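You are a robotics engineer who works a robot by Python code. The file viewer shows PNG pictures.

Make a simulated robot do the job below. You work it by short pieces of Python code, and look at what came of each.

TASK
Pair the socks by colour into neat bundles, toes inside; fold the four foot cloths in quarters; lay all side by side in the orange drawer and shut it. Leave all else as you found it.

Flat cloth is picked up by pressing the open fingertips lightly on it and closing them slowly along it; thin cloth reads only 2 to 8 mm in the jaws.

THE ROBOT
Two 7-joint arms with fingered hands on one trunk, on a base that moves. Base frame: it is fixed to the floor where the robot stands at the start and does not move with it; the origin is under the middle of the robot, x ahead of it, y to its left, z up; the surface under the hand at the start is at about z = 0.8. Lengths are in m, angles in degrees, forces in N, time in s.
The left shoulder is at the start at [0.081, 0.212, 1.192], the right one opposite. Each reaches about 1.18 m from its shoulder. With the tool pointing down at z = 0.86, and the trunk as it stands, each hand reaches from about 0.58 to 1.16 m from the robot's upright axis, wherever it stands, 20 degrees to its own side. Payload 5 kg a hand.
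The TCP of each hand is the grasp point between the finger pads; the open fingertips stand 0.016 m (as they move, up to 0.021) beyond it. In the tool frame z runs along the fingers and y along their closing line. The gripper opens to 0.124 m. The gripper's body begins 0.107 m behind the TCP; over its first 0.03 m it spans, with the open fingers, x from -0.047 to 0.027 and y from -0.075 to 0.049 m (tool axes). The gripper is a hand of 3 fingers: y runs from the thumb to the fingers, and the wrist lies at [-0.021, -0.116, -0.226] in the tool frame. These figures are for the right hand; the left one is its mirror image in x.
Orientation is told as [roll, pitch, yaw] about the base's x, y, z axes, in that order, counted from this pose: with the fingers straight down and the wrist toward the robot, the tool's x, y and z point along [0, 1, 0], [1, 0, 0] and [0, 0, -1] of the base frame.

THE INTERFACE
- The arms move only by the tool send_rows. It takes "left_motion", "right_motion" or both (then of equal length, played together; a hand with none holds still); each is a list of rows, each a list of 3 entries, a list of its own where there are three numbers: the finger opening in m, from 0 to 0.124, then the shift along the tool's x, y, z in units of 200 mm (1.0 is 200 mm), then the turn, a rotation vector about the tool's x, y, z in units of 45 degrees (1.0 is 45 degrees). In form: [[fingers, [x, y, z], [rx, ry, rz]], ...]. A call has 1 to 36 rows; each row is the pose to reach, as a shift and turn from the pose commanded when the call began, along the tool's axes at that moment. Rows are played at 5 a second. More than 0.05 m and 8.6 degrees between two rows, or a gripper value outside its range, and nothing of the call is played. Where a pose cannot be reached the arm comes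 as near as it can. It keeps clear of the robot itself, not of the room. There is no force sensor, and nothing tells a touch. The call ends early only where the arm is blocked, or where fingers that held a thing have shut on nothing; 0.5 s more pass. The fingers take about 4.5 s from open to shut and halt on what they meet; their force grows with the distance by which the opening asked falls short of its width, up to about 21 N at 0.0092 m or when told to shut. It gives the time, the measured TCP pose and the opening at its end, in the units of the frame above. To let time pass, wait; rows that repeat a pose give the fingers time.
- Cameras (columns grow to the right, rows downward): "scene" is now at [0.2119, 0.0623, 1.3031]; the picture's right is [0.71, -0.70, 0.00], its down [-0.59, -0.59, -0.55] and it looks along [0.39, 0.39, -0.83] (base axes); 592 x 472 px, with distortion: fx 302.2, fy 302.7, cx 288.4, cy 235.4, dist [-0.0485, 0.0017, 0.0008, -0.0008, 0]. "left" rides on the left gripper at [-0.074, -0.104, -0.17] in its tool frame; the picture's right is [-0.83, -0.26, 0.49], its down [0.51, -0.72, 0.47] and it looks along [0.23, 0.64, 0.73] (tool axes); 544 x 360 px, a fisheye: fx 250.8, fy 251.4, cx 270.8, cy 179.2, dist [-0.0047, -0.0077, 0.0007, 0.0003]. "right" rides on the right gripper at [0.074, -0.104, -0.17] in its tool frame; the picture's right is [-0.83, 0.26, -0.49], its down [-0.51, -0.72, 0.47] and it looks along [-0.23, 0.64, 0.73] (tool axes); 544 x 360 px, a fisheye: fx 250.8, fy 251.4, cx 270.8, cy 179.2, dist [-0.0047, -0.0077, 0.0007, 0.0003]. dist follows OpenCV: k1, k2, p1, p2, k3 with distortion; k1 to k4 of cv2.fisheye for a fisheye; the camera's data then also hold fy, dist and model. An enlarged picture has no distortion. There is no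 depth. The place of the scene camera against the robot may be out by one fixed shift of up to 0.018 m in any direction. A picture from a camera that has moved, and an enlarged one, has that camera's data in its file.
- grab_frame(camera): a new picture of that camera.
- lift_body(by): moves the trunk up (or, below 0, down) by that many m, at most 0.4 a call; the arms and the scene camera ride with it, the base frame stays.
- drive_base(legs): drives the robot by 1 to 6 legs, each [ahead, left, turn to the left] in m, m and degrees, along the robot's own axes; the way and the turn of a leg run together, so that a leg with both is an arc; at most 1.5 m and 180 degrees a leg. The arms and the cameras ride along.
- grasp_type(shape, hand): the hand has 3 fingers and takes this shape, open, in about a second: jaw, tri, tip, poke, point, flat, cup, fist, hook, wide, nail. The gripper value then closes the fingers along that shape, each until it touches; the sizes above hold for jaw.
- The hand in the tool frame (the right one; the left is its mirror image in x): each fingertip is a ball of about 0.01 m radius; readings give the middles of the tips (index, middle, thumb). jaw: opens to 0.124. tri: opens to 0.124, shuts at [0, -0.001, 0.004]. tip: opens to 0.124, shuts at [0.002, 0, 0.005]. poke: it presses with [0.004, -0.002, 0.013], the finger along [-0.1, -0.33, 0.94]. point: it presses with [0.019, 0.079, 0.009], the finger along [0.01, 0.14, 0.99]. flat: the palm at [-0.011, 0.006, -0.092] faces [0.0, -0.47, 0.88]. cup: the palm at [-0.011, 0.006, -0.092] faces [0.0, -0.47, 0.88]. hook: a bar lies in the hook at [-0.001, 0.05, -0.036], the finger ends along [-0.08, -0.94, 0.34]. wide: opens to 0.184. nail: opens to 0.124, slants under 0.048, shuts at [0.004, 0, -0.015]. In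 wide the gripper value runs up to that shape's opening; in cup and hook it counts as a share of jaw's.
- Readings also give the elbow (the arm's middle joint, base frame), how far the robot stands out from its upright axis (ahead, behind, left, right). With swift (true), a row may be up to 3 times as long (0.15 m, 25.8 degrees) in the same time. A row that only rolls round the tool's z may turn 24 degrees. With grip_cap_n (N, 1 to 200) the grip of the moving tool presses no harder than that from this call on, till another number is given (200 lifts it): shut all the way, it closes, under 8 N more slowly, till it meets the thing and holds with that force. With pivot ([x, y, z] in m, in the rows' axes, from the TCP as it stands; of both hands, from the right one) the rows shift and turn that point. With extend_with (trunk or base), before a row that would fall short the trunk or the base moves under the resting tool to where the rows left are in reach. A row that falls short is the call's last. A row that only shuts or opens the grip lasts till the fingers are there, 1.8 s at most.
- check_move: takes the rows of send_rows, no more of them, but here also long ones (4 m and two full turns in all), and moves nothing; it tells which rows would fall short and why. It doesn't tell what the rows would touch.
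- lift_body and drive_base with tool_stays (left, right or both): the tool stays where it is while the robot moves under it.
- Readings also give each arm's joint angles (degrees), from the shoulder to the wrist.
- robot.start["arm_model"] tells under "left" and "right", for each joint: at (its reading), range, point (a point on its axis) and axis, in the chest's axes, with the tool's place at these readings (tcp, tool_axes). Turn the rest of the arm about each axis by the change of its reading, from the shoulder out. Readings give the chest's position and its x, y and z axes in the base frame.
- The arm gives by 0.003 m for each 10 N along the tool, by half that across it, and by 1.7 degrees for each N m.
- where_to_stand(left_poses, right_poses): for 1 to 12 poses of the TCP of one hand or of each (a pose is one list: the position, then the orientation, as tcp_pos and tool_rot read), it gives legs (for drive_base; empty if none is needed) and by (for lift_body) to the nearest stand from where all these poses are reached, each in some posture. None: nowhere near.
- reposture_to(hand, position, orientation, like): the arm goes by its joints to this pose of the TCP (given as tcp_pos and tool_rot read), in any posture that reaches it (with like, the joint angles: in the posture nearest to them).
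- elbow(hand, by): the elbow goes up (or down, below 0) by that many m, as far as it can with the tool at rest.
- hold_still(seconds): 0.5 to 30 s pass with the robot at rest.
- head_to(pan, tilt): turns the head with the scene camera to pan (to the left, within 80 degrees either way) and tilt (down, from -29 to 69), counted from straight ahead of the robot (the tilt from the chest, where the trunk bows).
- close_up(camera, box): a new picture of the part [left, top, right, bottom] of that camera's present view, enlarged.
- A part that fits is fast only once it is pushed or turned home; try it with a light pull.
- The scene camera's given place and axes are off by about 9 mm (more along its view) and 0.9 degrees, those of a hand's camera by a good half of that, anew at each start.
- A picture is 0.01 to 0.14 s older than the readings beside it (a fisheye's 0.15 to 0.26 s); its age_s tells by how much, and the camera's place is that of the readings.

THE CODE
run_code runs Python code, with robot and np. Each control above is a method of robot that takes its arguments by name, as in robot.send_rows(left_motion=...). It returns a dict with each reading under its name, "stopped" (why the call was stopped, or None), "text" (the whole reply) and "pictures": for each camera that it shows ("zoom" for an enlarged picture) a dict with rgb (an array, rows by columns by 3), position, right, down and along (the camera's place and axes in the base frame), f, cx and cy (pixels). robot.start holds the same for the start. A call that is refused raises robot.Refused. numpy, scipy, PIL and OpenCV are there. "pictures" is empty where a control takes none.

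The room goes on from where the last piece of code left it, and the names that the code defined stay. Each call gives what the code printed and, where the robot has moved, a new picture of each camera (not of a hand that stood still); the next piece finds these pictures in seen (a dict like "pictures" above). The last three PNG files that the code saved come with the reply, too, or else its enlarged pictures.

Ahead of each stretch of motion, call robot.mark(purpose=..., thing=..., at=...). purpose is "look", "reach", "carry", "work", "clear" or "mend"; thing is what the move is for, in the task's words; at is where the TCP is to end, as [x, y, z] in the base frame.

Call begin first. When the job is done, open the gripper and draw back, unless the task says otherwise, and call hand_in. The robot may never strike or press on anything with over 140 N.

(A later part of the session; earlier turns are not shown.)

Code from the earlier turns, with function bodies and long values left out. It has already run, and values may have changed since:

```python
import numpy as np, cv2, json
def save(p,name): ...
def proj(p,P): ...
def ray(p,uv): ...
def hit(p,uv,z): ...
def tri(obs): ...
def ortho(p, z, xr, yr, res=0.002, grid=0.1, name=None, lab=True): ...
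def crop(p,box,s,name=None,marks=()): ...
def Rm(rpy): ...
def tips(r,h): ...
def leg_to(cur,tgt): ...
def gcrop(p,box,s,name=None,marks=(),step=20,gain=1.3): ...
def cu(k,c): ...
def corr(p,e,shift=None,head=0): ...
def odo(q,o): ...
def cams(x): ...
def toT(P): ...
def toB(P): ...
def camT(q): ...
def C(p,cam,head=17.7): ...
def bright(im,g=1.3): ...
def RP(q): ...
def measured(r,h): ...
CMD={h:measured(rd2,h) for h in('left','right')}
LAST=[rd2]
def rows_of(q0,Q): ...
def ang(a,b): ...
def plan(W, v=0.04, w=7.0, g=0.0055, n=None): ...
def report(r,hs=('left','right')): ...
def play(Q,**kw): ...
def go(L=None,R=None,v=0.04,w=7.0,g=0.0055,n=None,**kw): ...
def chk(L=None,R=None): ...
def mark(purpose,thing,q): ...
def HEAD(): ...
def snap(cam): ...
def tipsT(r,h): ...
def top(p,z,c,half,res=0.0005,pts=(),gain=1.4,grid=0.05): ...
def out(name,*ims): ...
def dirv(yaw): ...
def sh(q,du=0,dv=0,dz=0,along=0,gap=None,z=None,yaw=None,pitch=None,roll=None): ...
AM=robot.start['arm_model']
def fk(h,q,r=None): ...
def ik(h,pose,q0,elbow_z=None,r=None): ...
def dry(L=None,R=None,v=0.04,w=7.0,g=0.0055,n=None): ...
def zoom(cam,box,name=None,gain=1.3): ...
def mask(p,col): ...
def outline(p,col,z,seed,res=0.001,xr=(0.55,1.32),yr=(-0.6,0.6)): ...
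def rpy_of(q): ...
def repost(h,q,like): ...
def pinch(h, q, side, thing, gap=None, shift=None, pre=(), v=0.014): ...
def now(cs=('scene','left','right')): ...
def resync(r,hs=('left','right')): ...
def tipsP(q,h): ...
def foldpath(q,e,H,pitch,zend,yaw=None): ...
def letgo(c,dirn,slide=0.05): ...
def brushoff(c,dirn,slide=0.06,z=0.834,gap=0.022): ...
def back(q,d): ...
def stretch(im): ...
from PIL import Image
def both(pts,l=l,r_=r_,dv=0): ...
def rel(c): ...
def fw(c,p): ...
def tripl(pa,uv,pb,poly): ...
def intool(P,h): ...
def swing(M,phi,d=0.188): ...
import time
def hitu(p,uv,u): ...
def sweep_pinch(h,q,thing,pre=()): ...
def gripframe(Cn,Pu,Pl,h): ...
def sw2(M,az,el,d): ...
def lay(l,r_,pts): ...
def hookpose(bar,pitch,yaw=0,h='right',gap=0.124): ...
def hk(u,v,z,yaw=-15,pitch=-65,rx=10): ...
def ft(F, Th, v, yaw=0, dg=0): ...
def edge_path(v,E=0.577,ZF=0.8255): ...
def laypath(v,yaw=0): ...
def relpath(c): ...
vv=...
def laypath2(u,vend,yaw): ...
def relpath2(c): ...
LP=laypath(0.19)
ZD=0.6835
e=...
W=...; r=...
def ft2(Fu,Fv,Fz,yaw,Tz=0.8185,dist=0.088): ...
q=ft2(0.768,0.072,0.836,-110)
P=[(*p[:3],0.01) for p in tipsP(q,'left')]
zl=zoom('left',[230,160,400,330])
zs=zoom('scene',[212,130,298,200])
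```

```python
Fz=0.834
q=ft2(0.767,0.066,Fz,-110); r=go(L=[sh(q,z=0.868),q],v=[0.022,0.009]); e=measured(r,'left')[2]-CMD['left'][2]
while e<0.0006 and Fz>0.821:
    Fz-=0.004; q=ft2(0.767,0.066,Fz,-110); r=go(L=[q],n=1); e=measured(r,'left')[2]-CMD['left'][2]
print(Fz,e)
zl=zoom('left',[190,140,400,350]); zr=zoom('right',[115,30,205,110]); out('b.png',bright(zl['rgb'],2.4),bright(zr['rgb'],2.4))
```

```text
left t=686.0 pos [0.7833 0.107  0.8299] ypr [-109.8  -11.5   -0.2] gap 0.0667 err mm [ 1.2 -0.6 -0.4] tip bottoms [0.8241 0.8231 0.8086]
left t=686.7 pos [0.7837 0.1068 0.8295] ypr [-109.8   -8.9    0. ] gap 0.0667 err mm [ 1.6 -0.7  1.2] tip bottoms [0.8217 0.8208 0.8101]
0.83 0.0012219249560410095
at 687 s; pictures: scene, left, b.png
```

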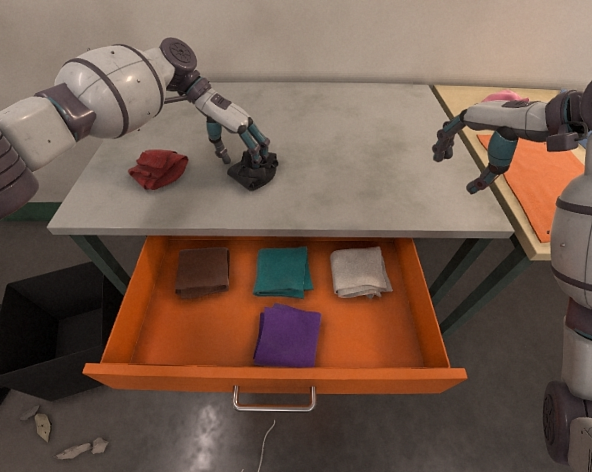

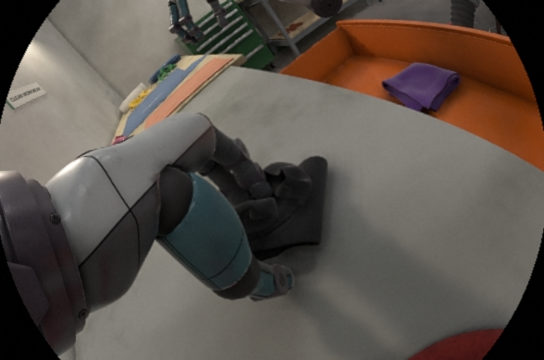

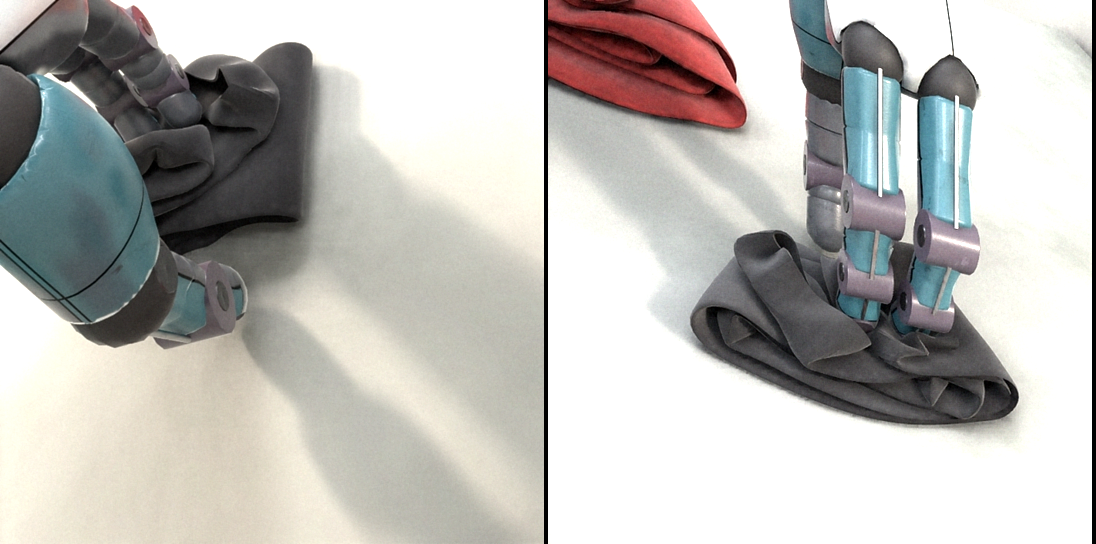

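```python
Fz=0.8295
W=[ft2(0.765,0.064,Fz,-102),ft2(0.735,0.04,Fz,-52),ft2(0.70,0.012,Fz,-8),ft2(0.685,0.005,Fz,0)]
if dry(L=W,w=5):
    mark('carry','black socks',W[-1]); r=go(L=W,w=5); print(r['left_joint angles'],toT(np.array(r['left_elbow'])))
    zl=zoom('left',[140,120,410,355]); P=[(*p[:3],0.01) for p in tipsP(CMD['left'],'left')]; zr=zoom('right',[80,40,200,140])
    out('a.png',bright(zl['rgb'],2.4),bright(zr['rgb'],2.4)); out('b.png',top(zl,0.803,(0.68,0.0),0.13,0.0005,gain=2.2,pts=P))
```

```text
23 rows: every row is in reach
left t=692.2 pos [0.6422 0.0048 0.829 ] ypr [ 0.1 -8.8 -0.2] gap 0.0665 err mm [ 1.3 -0.2  1. ] tip bottoms [0.8211 0.8206 0.8097]
[98.9, 34.7, -86.4, 116.3, 25.0, -83.2, 83.7] [0.3892 0.4578 1.0459]
at 692 s; pictures: scene, left, a.png, b.png
```

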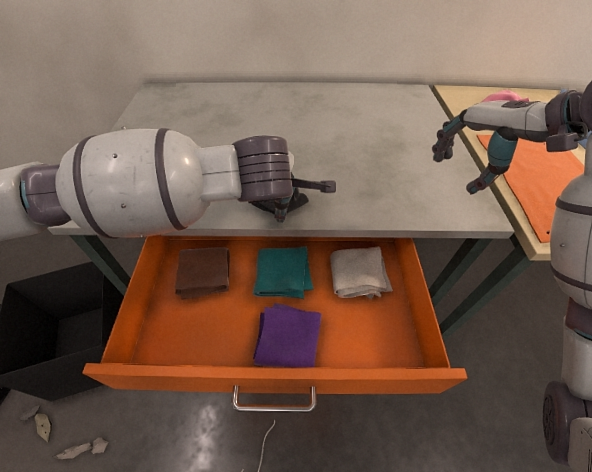

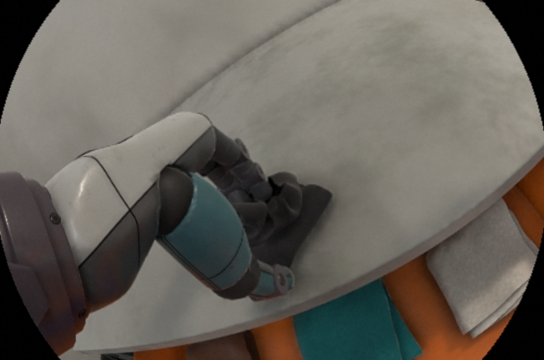

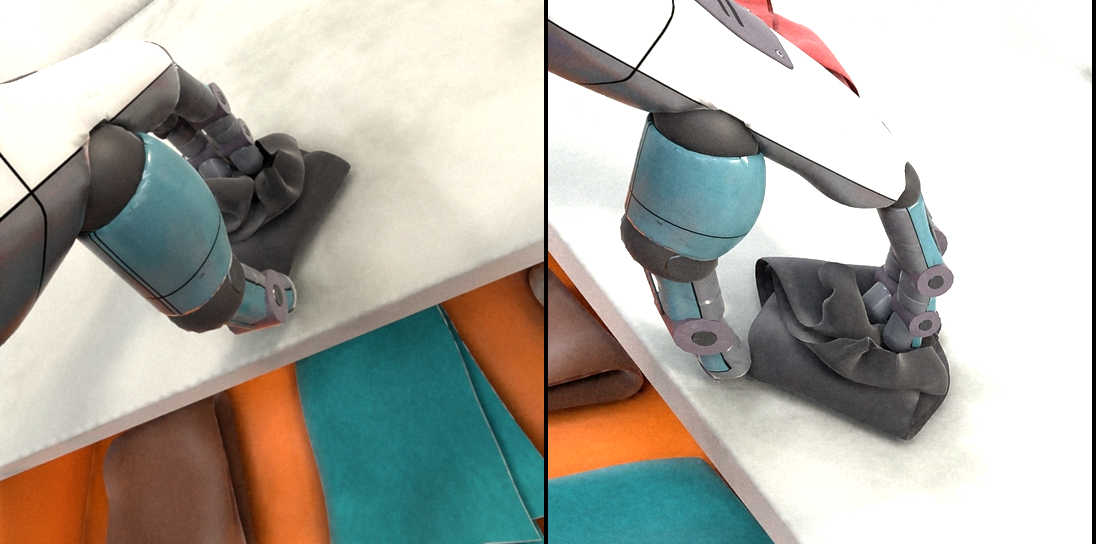

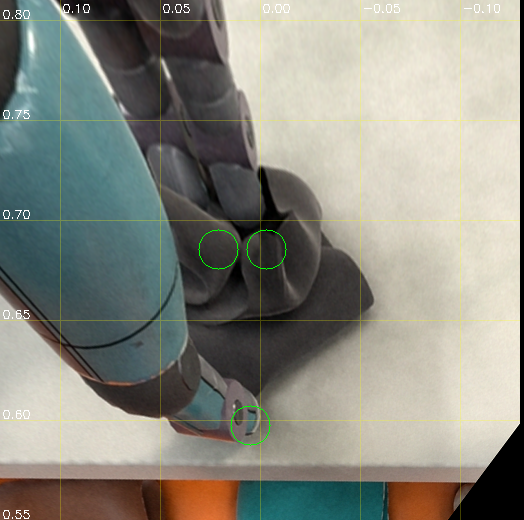

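```python
zr=zoom('right',[110,80,190,150]); zs=zoom('scene',[235,170,325,235])
out('a.png',bright(zr['rgb'],2.4),top(zr,0.82,(0.67,0.02),0.11,0.0004,gain=2.2,pts=P)); out('b.png',bright(zs['rgb'],2.0))
```

```text
at 692 s; pictures: a.png, b.png
```

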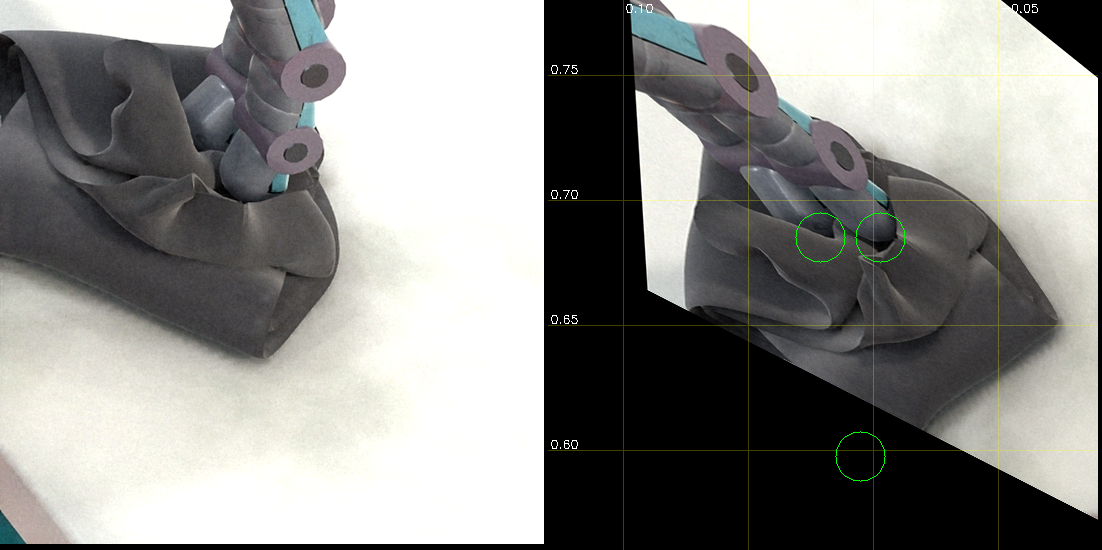

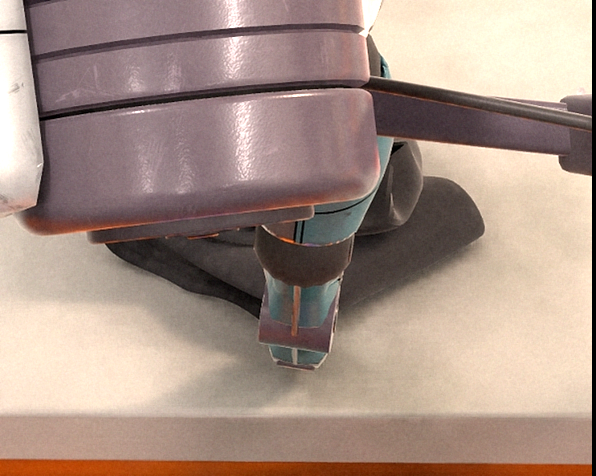

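```python
E=0.575; v=0.005; ZF=0.8295
W=[ft((E+0.092,ZF),(E-0.013,0.818),v),ft((E+0.08,ZF),(E-0.015,0.793),v),ft((E+0.045,ZF),(E-0.015,0.789),v),ft((E+0.015,ZF+0.0005),(E-0.017,0.790),v),ft((E+0.005,ZF+0.002),(E-0.018,0.801),v)]
W+=[sh(W[-1],gap=0),sh(W[-1],gap=0)]; print(np.array(W).round(3))
mark('reach','black socks',W[-1]); r=go(L=W,n=[4,4,6,6,3,3,1],grip_cap_n=10); print(toT(np.array(r['left_elbow'])),r['left_joint angles'])
zl=zoom('left',[140,100,410,355]); zr=zoom('right',[70,70,190,170]); out('a.png',bright(zl['rgb'],2.4),bright(zr['rgb'],2.4))
```

```text
[[  0.614   0.005   0.828   0.     -7.335   0.      0.084]
 [  0.606   0.005   0.815   0.    -22.143   0.      0.08 ]
 [  0.588   0.005   0.813   0.    -35.602   0.      0.05 ]
 [  0.571   0.005   0.813   0.    -53.576   0.      0.029]
 [  0.565   0.005   0.819   0.    -55.977   0.      0.016]
 [  0.565   0.005   0.819   0.    -55.977   0.      0.   ]
 [  0.565   0.005   0.819   0.    -55.977   0.      0.   ]]
left t=698.6 pos [0.5665 0.0043 0.8182] ypr [ -0.3 -55.7   0.2] gap 0.0192 err mm [ 1.1 -0.7 -0.7] tip bottoms [0.8185 0.8228 0.7948]
[0.3467 0.4533 0.9611] [87.6, 34.0, -106.8, 123.5, -44.2, -98.0, 101.0]
at 699 s; pictures: scene, left, a.png
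```

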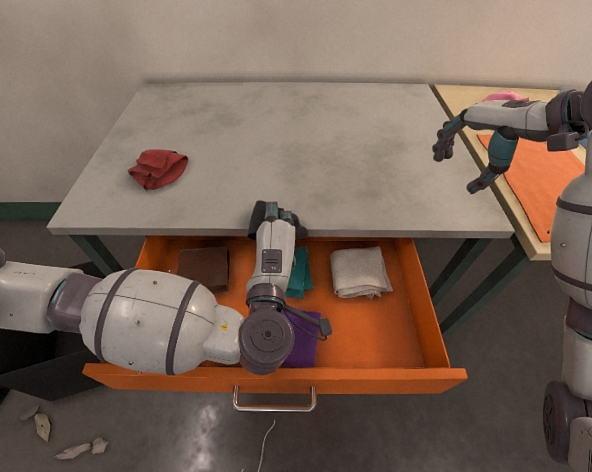

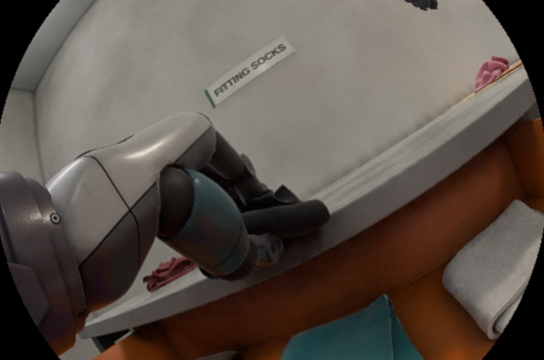

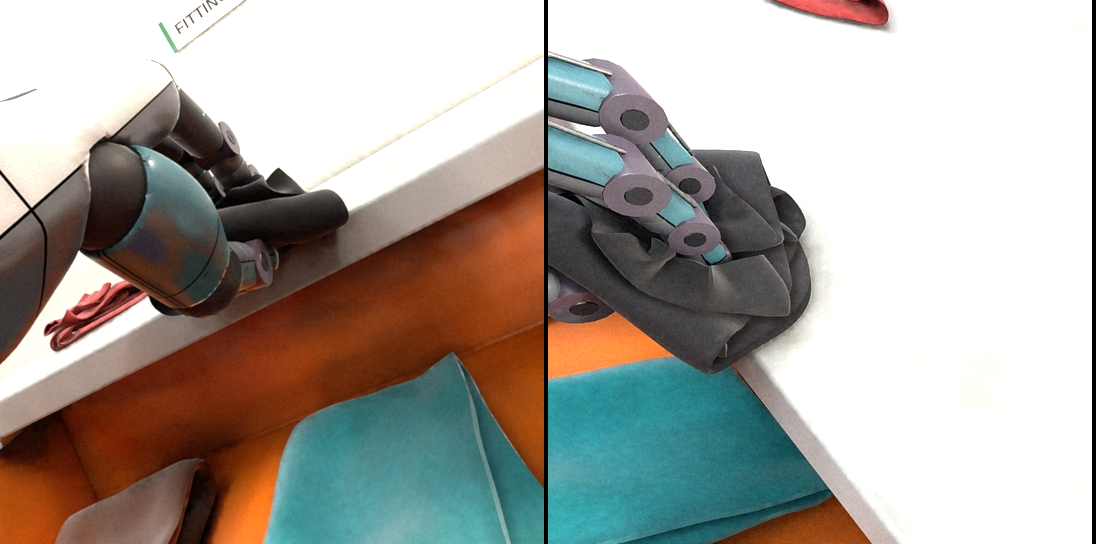

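```python
c=CMD['left'].copy()
W=[sh(c,du=-0.012,dz=0.012),np.array([0.505,-0.02,0.845,-15,-52,0,0]),np.array([0.43,-0.125,0.83,-60,-48,0,0]),np.array([0.385,-0.205,0.785,-88,-43,0,0])]
LP=[np.array([0.385,-0.212,0.74,-88,-36,0,0]),np.array([0.385,-0.20,0.712,-88,-29,0,0]),np.array([0.385,-0.185,0.694,-88,-25,0,0])]
def relpath3(c):
    return [sh(c,gap=0.026,dz=-0.001,pitch=-23),sh(c,gap=0.045,along=-0.016,z=0.695,pitch=-20),sh(c,gap=0.06,along=-0.05,z=0.703,pitch=-20),sh(c,gap=0.066,along=-0.056,z=0.76,pitch=-12)]
if dry(L=W+LP+relpath3(LP[-1]),v=0.02,w=6):
    mark('carry','black socks',LP[-1]); r=go(L=W,v=[0.01,0.02,0.025,0.02],w=6); print(toT(np.array(r['left_elbow'])),r['left_joint angles'])
    time.sleep(0.7); zl=zoom('left',[140,100,410,355]); zs=zoom('scene',[310,260,470,400]); zr=zoom('right',[10,200,140,330]); out('a.png',bright(zs['rgb'],1.7),bright(zl['rgb'],2.3),bright(zr['rgb'],2.2))
```

```text
36 rows: every row is in reach
left t=703.4 pos [ 0.3857 -0.2055  0.7837] ypr [-88.2 -43.1   0.2] gap 0.0168 err mm [ 0.7 -0.5 -1.3] tip bottoms [0.7808 0.7821 0.7631]
[0.3925 0.445  1.0342] [99.9, 32.6, -112.0, 117.2, -93.1, -10.8, 152.1]
at 705 s; pictures: scene, left, a.png
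```

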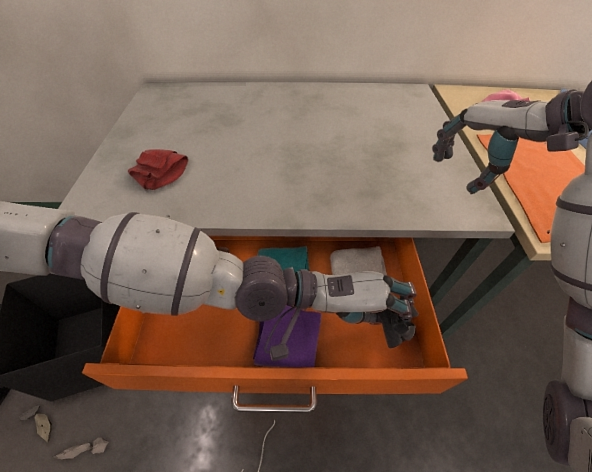

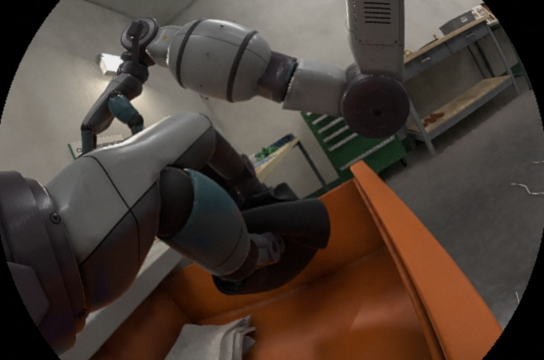

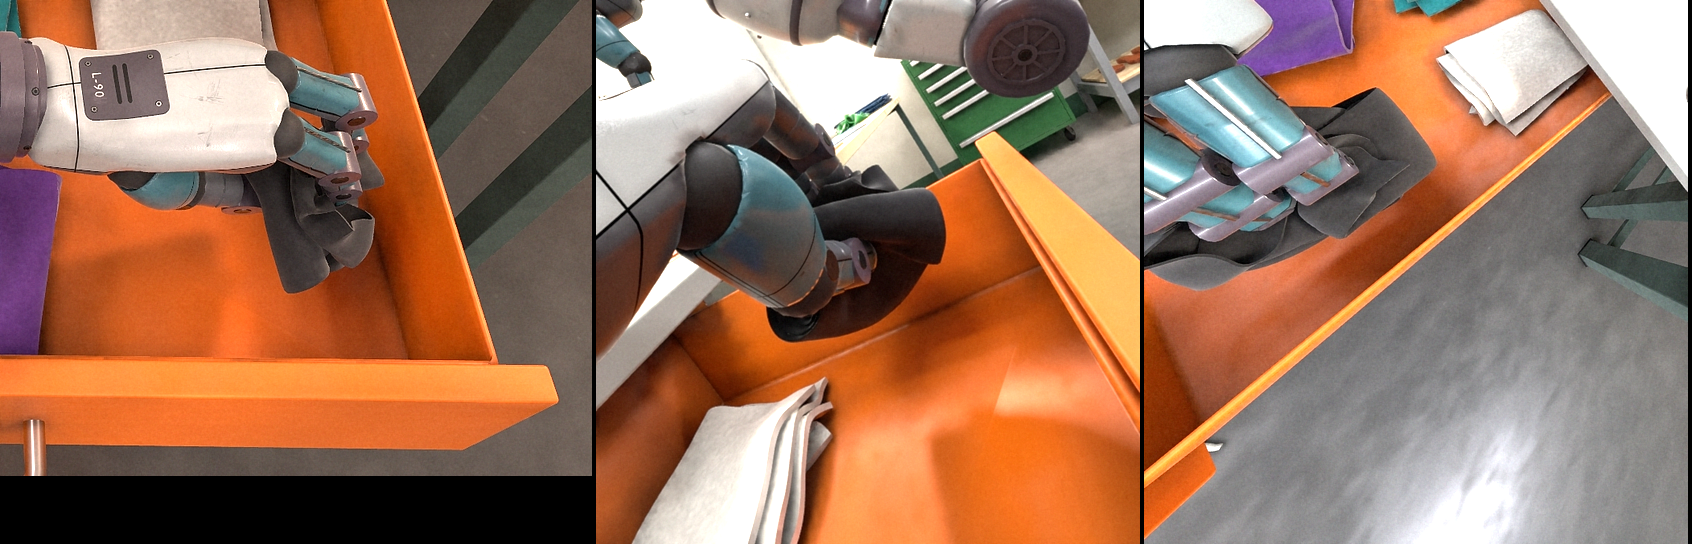

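```python
LP=[np.array([0.378,-0.21,0.74,-95,-40,0,0]),np.array([0.374,-0.20,0.712,-101,-37,0,0]),np.array([0.374,-0.188,0.695,-103,-35,0,0])]
def relpath3(c):
    return [sh(c,gap=0.026,dz=0.001,pitch=-33),sh(c,gap=0.042,along=-0.016,z=0.698,pitch=-29),sh(c,gap=0.05,along=-0.052,z=0.703,pitch=-26),sh(c,gap=0.056,along=-0.058,z=0.76,pitch=-16)]
for q in LP+relpath3(LP[-1]):
    Rq=RP(q); print('cam',(q[:3]+Rq@[-0.074,-0.104,-0.17]).round(3),'wrist',(q[:3]+Rq@[0.021,-0.116,-0.226]).round(3),'thumbbase',(q[:3]+Rq@[0,-0.08,-0.1]).round(3),'thumb',tipsP(q,'left')[2][:3].round(3))
if dry(L=LP+relpath3(LP[-1]),v=0.013):
    r=go(L=LP,v=0.012); print(toT(np.array(r['left_elbow'])),r['left_joint angles'])
    zl=zoom('left',[140,100,410,355]); zs=zoom('scene',[310,260,470,400]); out('a.png',bright(zs['rgb'],1.7),bright(zl['rgb'],2.3))
```

```text
cam [ 0.321 -0.015  0.803] wrist [0.419 0.021 0.839] thumbbase [ 0.389 -0.085  0.765] thumb [ 0.379 -0.204  0.73 ]
cam [ 0.337 -0.004  0.785] wrist [0.438 0.02  0.823] thumbbase [ 0.398 -0.078  0.744] thumb [ 0.375 -0.194  0.702]
cam [0.343 0.007 0.775] wrist [0.445 0.026 0.814] thumbbase [ 0.402 -0.068  0.731] thumb [ 0.376 -0.181  0.685]
cam [0.342 0.004 0.782] wrist [0.444 0.022 0.822] thumbbase [ 0.401 -0.07   0.736] thumb [ 0.378 -0.171  0.68 ]
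cam [0.344 0.013 0.796] wrist [0.446 0.028 0.839] thumbbase [ 0.404 -0.057  0.747] thumb [ 0.383 -0.147  0.679]
cam [0.351 0.043 0.81 ] wrist [0.452 0.056 0.855] thumbbase [ 0.412 -0.025  0.758] thumb [ 0.393 -0.108  0.684]
cam [0.348 0.028 0.895] wrist [0.447 0.033 0.945] thumbbase [ 0.411 -0.03   0.834] thumb [ 0.395 -0.096  0.745]
23 rows: left hand would fall short: row 7, 8, 9, 10, 11, 12, 13, 14, 15, 16, 17, 18, 19, 20, 21, 22, 23 (row 7: joint 3, 7 at its end (1 is at the shoulder); short by 0.008 m and 2.0 degrees; another posture of the arm reaches the last pose; with extend_with the robot looks for a place from which the rows are in reach)
at 706 s; pictures: scene
```

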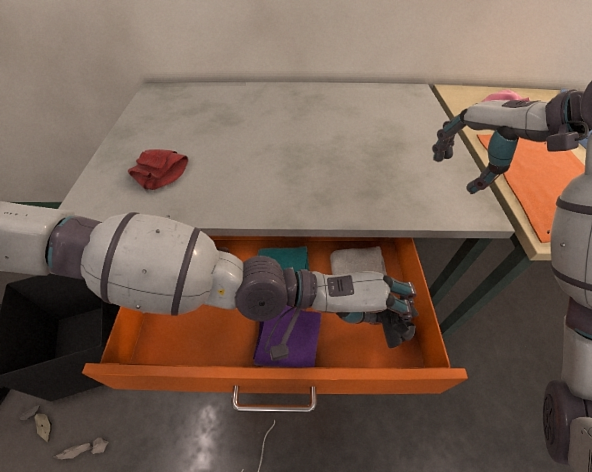

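```python
S=snap('scene'); Lc=snap('left'); Rc=snap('right')
Image.fromarray(bright(S['rgb'],1.3)).resize((1184,944),Image.BICUBIC).save('a.png')
out('b.png',bright(Lc['rgb'],1.5),bright(Rc['rgb'],1.3))
out('c.png',top(S,0.67,(0.47,0.0),(0.22,0.36),0.0007))
```

```text
at 706 s; pictures: a.png, b.png, c.png
```

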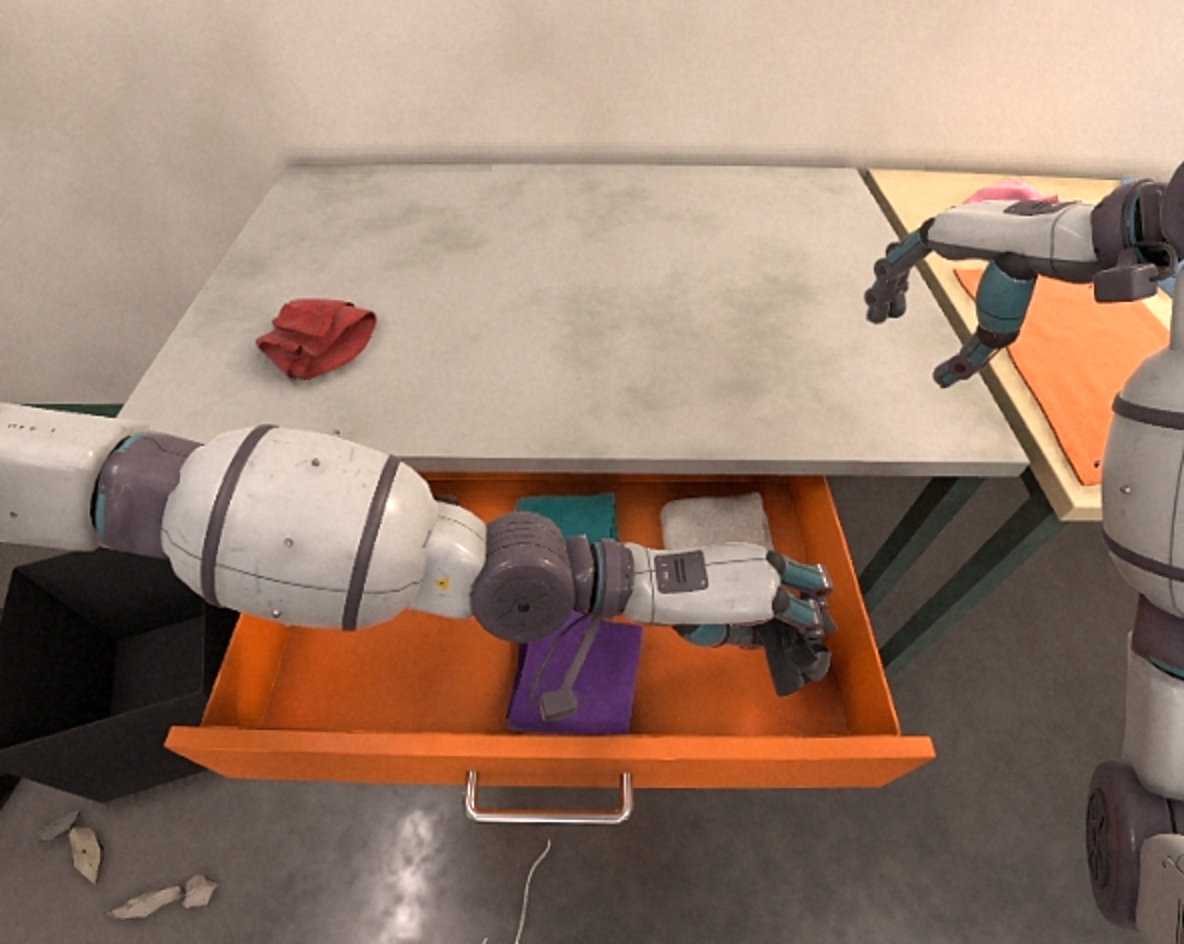

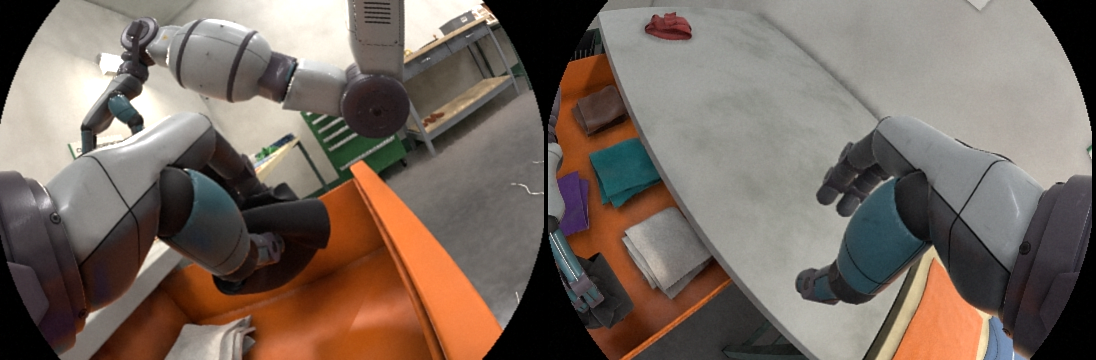

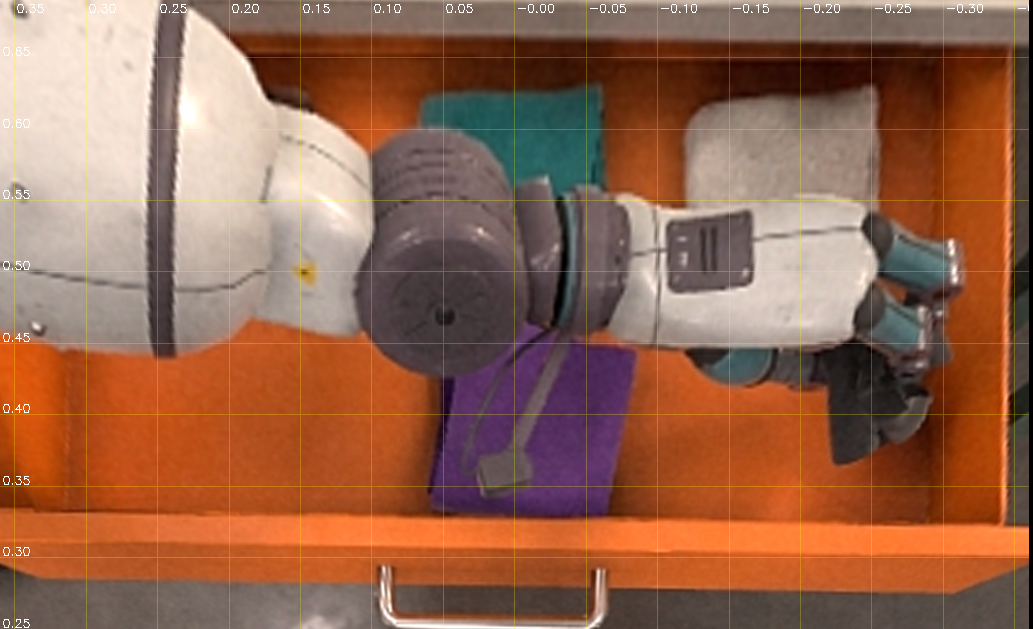

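```python
LP=[np.array([0.379,-0.212,0.74,-88,-36,0,0]),np.array([0.376,-0.20,0.712,-88,-29,0,0]),np.array([0.375,-0.185,0.694,-88,-25,0,0])]
def relpath3(c):
    return [sh(c,gap=0.026,dz=0.0,pitch=-23),sh(c,gap=0.045,along=-0.016,z=0.695,pitch=-20),sh(c,gap=0.06,along=-0.05,z=0.703,pitch=-18),sh(c,gap=0.064,along=-0.056,z=0.76,pitch=-16)]
RLp=relpath3(LP[-1])
for q in [CMD['left']]+LP+RLp:
    cam=q[:3]+RP(q)@np.array([-0.074,-0.104,-0.17]); wr=q[:3]+RP(q)@np.array([0.021,-0.116,-0.226])
    print(q.round(3),'cam',cam.round(3),'wrist',wr.round(3),'tips',[t[:3].round(3) for t in tipsP(q,'left')])
dry(L=LP+RLp)
Z=zoom('right',[0,180,200,340],'a.png',1.6)
Z=zoom('left',[170,130,420,330],'b.png',2.2)
```

```text
[  0.385  -0.205   0.785 -88.    -43.      0.      0.   ] cam [ 0.304 -0.016  0.838] wrist [0.398 0.035 0.871] tips [array([ 0.377, -0.216,  0.79 ]), array([ 0.401, -0.215,  0.79 ]), array([ 0.385, -0.2  ,  0.775])]
[  0.379  -0.212   0.74  -88.    -36.      0.      0.   ] cam [ 0.299 -0.031  0.816] wrist [0.392 0.015 0.855] tips [array([ 0.371, -0.224,  0.743]), array([ 0.395, -0.223,  0.743]), array([ 0.379, -0.205,  0.73 ])]
[  0.376  -0.2     0.712 -88.    -29.      0.      0.   ] cam [ 0.296 -0.029  0.81 ] wrist [0.39  0.012 0.853] tips [array([ 0.368, -0.212,  0.714]), array([ 0.392, -0.211,  0.714]), array([ 0.376, -0.192,  0.703])]
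[  0.375  -0.185   0.694 -88.    -25.      0.      0.   ] cam [ 0.295 -0.022  0.804] wrist [0.389 0.016 0.85 ] tips [array([ 0.367, -0.197,  0.695]), array([ 0.391, -0.196,  0.695]), array([ 0.375, -0.177,  0.686])]
[  0.375  -0.185   0.694 -88.    -23.      0.      0.026] cam [ 0.295 -0.026  0.81 ] wrist [0.389 0.011 0.857] tips [array([ 0.368, -0.209,  0.7  ]), array([ 0.392, -0.208,  0.7  ]), array([ 0.374, -0.164,  0.681])]
[  0.374  -0.169   0.695 -88.    -20.      0.      0.045] cam [ 0.295 -0.016  0.819] wrist [0.389 0.018 0.868] tips [array([ 0.368, -0.202,  0.703]), array([ 0.392, -0.201,  0.703]), array([ 0.373, -0.139,  0.68 ])]
[  0.373  -0.135   0.703 -88.    -18.      0.      0.06 ] cam [0.294 0.014 0.833] wrist [0.388 0.046 0.882] tips [array([ 0.367, -0.176,  0.712]), array([ 0.391, -0.175,  0.712]), array([ 0.372, -0.097,  0.687])]
[  0.373  -0.129   0.76  -88.    -16.      0.      0.064] cam [0.294 0.015 0.895] wrist [0.388 0.045 0.945] tips [array([ 0.367, -0.172,  0.768]), array([ 0.391, -0.171,  0.768]), array([ 0.372, -0.089,  0.744])]
16 rows: every row is in reach
at 706 s; pictures: scene, a.png, b.png
```

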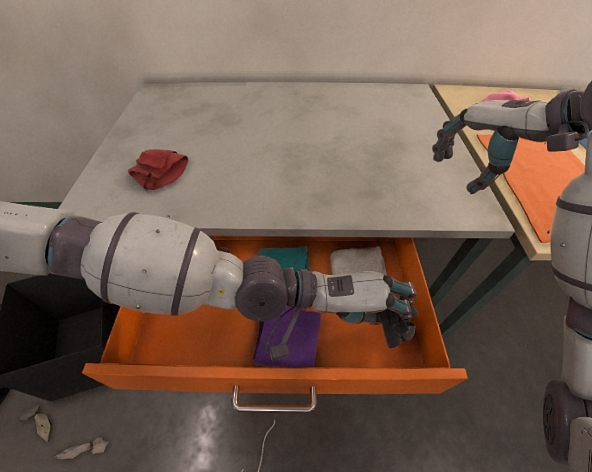

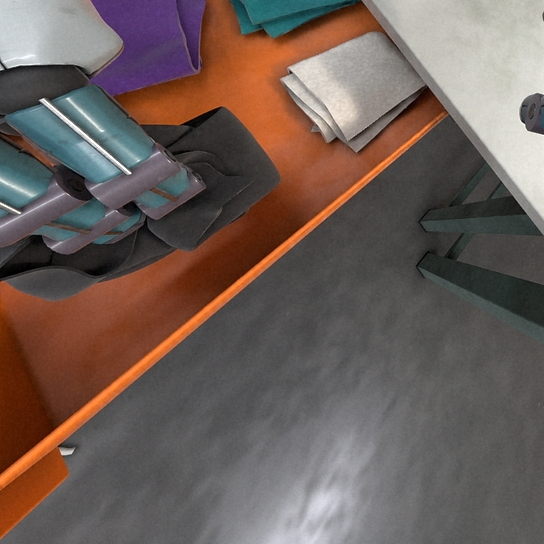

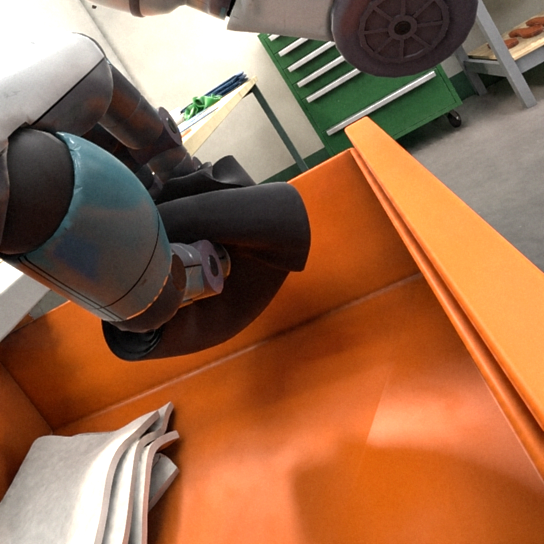

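```python
mark('carry','black sock bundle',LP[-1])
r=go(L=LP,n=[3,3,3]); print(r['left_joint angles'],toT(r['left_elbow']).round(3) if 'left_elbow' in r else [k for k in r])
Z=zoom('right',[0,180,200,340],'a.png',1.6)
Z=zoom('left',[150,110,420,330],'b.png',2.2)
Z=zoom('scene',[300,230,460,380],'c.png',1.8)
```

```text
left t=708.5 pos [ 0.376  -0.1858  0.6933] ypr [-87.9 -25.2   0.1] gap 0.0168 err mm [ 1.  -0.8 -0.7] tip bottoms [0.686  0.6864 0.676 ]
[114.8, 20.0, -133.0, 115.3, -52.3, -18.1, 123.7] [0.458 0.354 1.125]
at 710 s; pictures: scene, left, a.png, b.png, c.png
```

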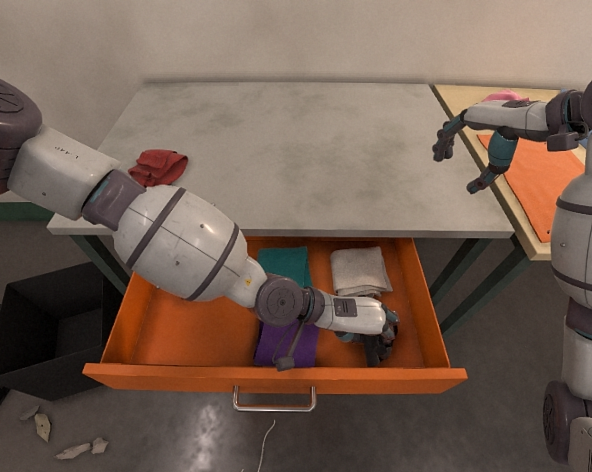

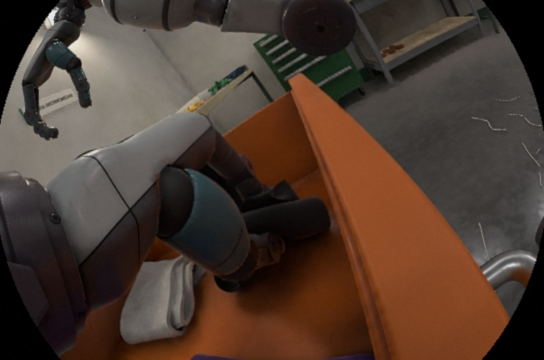

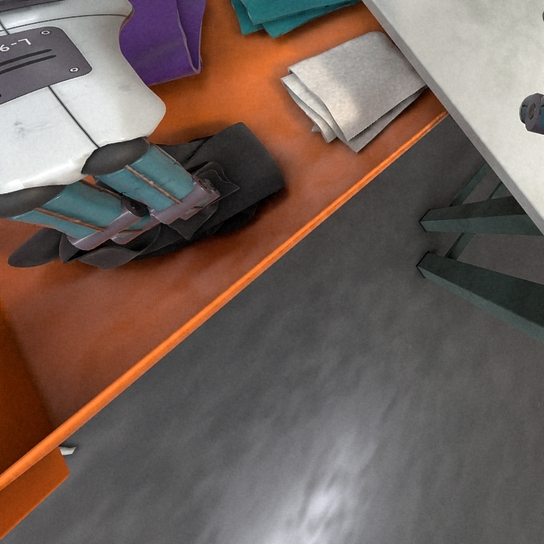

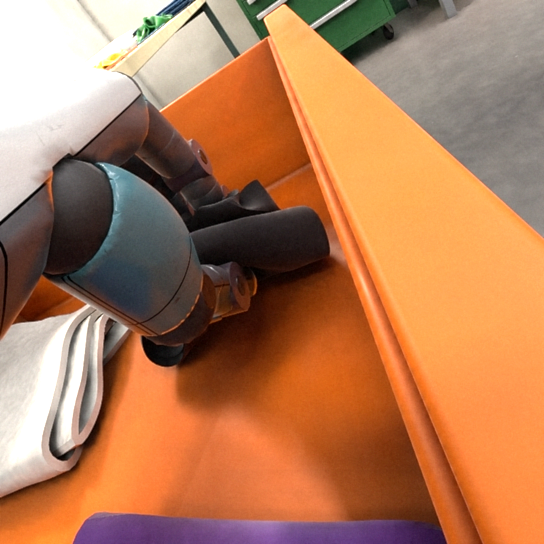

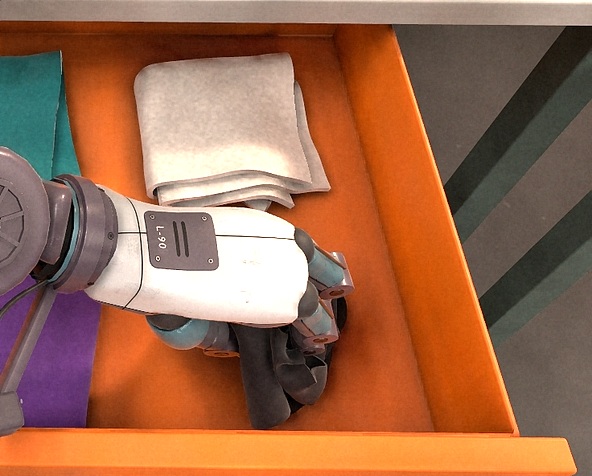

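```python
mark('clear','black sock bundle',RLp[-1])
r=go(L=RLp,n=[4,3,3,3]); print(r['left_joint angles'],toT(r['left_elbow']).round(3))
Z=zoom('right',[0,180,200,340],'a.png',1.6)
Z=zoom('left',[150,110,420,330],'b.png',2.2)
Z=zoom('scene',[300,230,460,380],'c.png',1.8)
```

```text
left t=713.0 pos [ 0.3742 -0.1302  0.7592] ypr [-88.2 -15.8   0.2] gap 0.0607 err mm [ 1.2 -1.2 -0.8] tip bottoms [0.7559 0.7556 0.7339]
[132.5, 18.1, -141.0, 125.1, -37.5, -17.9, 121.1] [0.461 0.342 1.264]
at 713 s; pictures: scene, left, a.png, b.png, c.png
```

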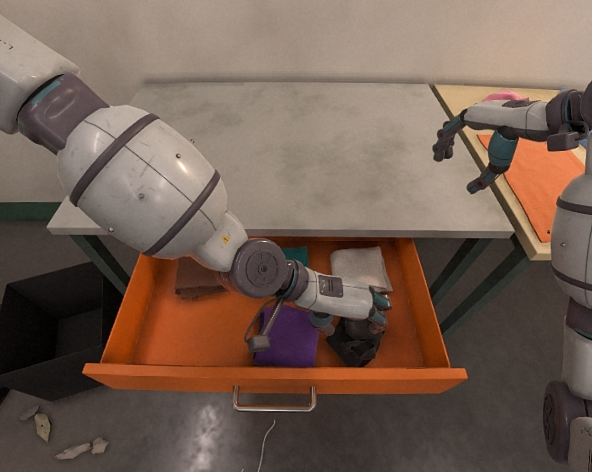

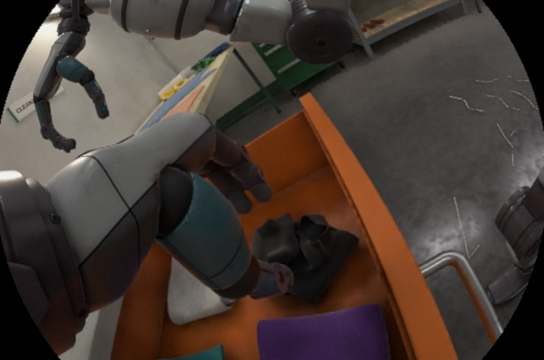

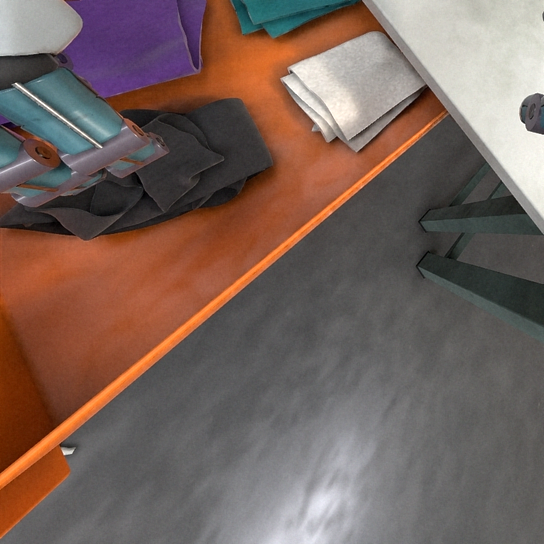

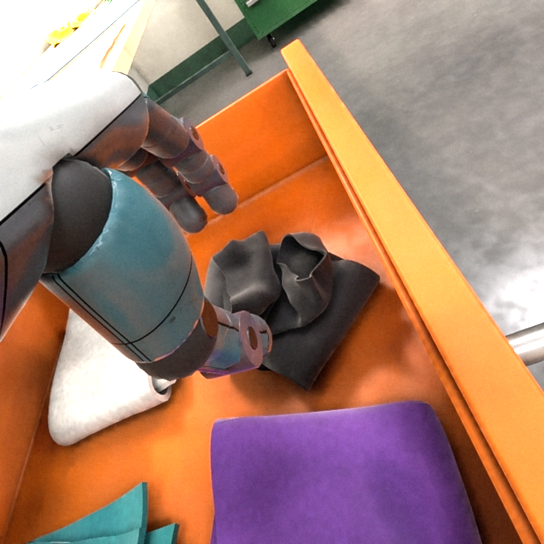

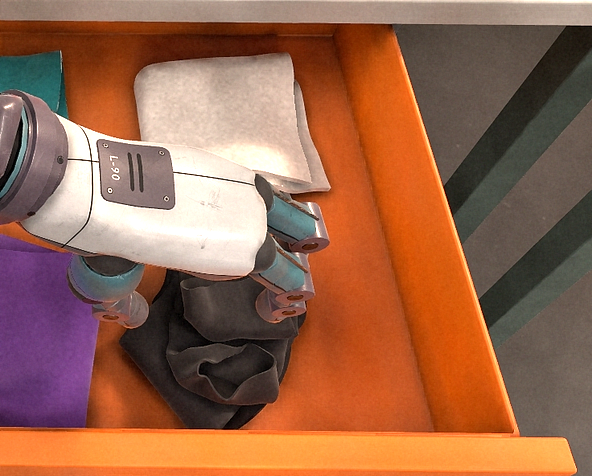

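```python
out('a.png',top(S,0.815,(0.76,0.30),(0.16,0.16),0.0004,gain=1.6))
Z=zoom('right',[85,0,160,55],'b.png',1.6)
r=LAST[0]; j0=np.array(r['left_joint angles'])
print(np.array(AM['left']['range']))
for yaw in (45,60,75,90):
    for p,z in((-43,0.785),(-25,0.694),(-18,0.703)):
        q=np.array([0.39,0.2,z,yaw,p,0,0])
        best=[]
        for ez in (1.0,1.15,1.3):
            for j in (j0,np.array([100,45,-80,117,30,-80,78.]),np.array([100,45,-80,117,-30,60,20.])):
                s,e,el=ik('left',q,j,ez); best.append((e,s,el))
        best.sort(key=lambda x:x[0]); print(yaw,p,best[0][0],best[0][1],best[0][2])
```

```text
[[ -66.  170.]
 [ -23.  147.]
 [-147.  147.]
 [   2.  144.]
 [-164.  164.]
 [-115.  115.]
 [-172.  172.]]
45 -43 0.9 [  32.5   33.   -59.5  135.7  -67.8 -115.    76.3] [0.037 0.447 0.777]
45 -25 1.3 [  35.4   37.4  -59.3  132.8  -40.9 -115.    91. ] [0.055 0.478 0.799]
45 -18 0.0 [ 118.5   21.8 -145.3  135.7 -142.4  110.9   -4.7] [0.454 0.374 1.15 ]
60 -43 0.5 [  26.3   18.4  -47.7  129.8  -79.4 -115.    69.3] [-0.005  0.338  0.732]
60 -25 0.0 [ 118.6   11.5 -145.9  127.9 -121.2  111.3   11.1] [0.476 0.291 1.15 ]
60 -18 0.0 [ 118.3   20.3 -140.6  131.3 -126.8  110.6    4. ] [0.459 0.36  1.15 ]
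75 -43 0.2 [ 126.8   -0.9 -146.5  123.1  -89.6  115.    21.7] [0.483 0.188 1.218]
75 -25 0.0 [ 118.4   12.6 -141.3  122.5 -108.3  109.7   15.3] [0.475 0.297 1.15 ]
75 -18 0.0 [ 118.1   20.2 -136.5  126.3 -113.5  109.3   11. ] [0.46  0.357 1.15 ]
90 -43 0.2 [ 126.1    2.8 -143.1  116.3  -79.5  115.    21.9] [0.484 0.217 1.214]
90 -25 0.0 [ 118.2   14.1 -137.8  116.8  -96.8  107.9   19. ] [0.472 0.308 1.15 ]
90 -18 0.0 [ 117.9   20.9 -133.2  121.  -101.8  107.5   16.9] [0.458 0.361 1.15 ]
at 713 s; pictures: a.png, b.png
```

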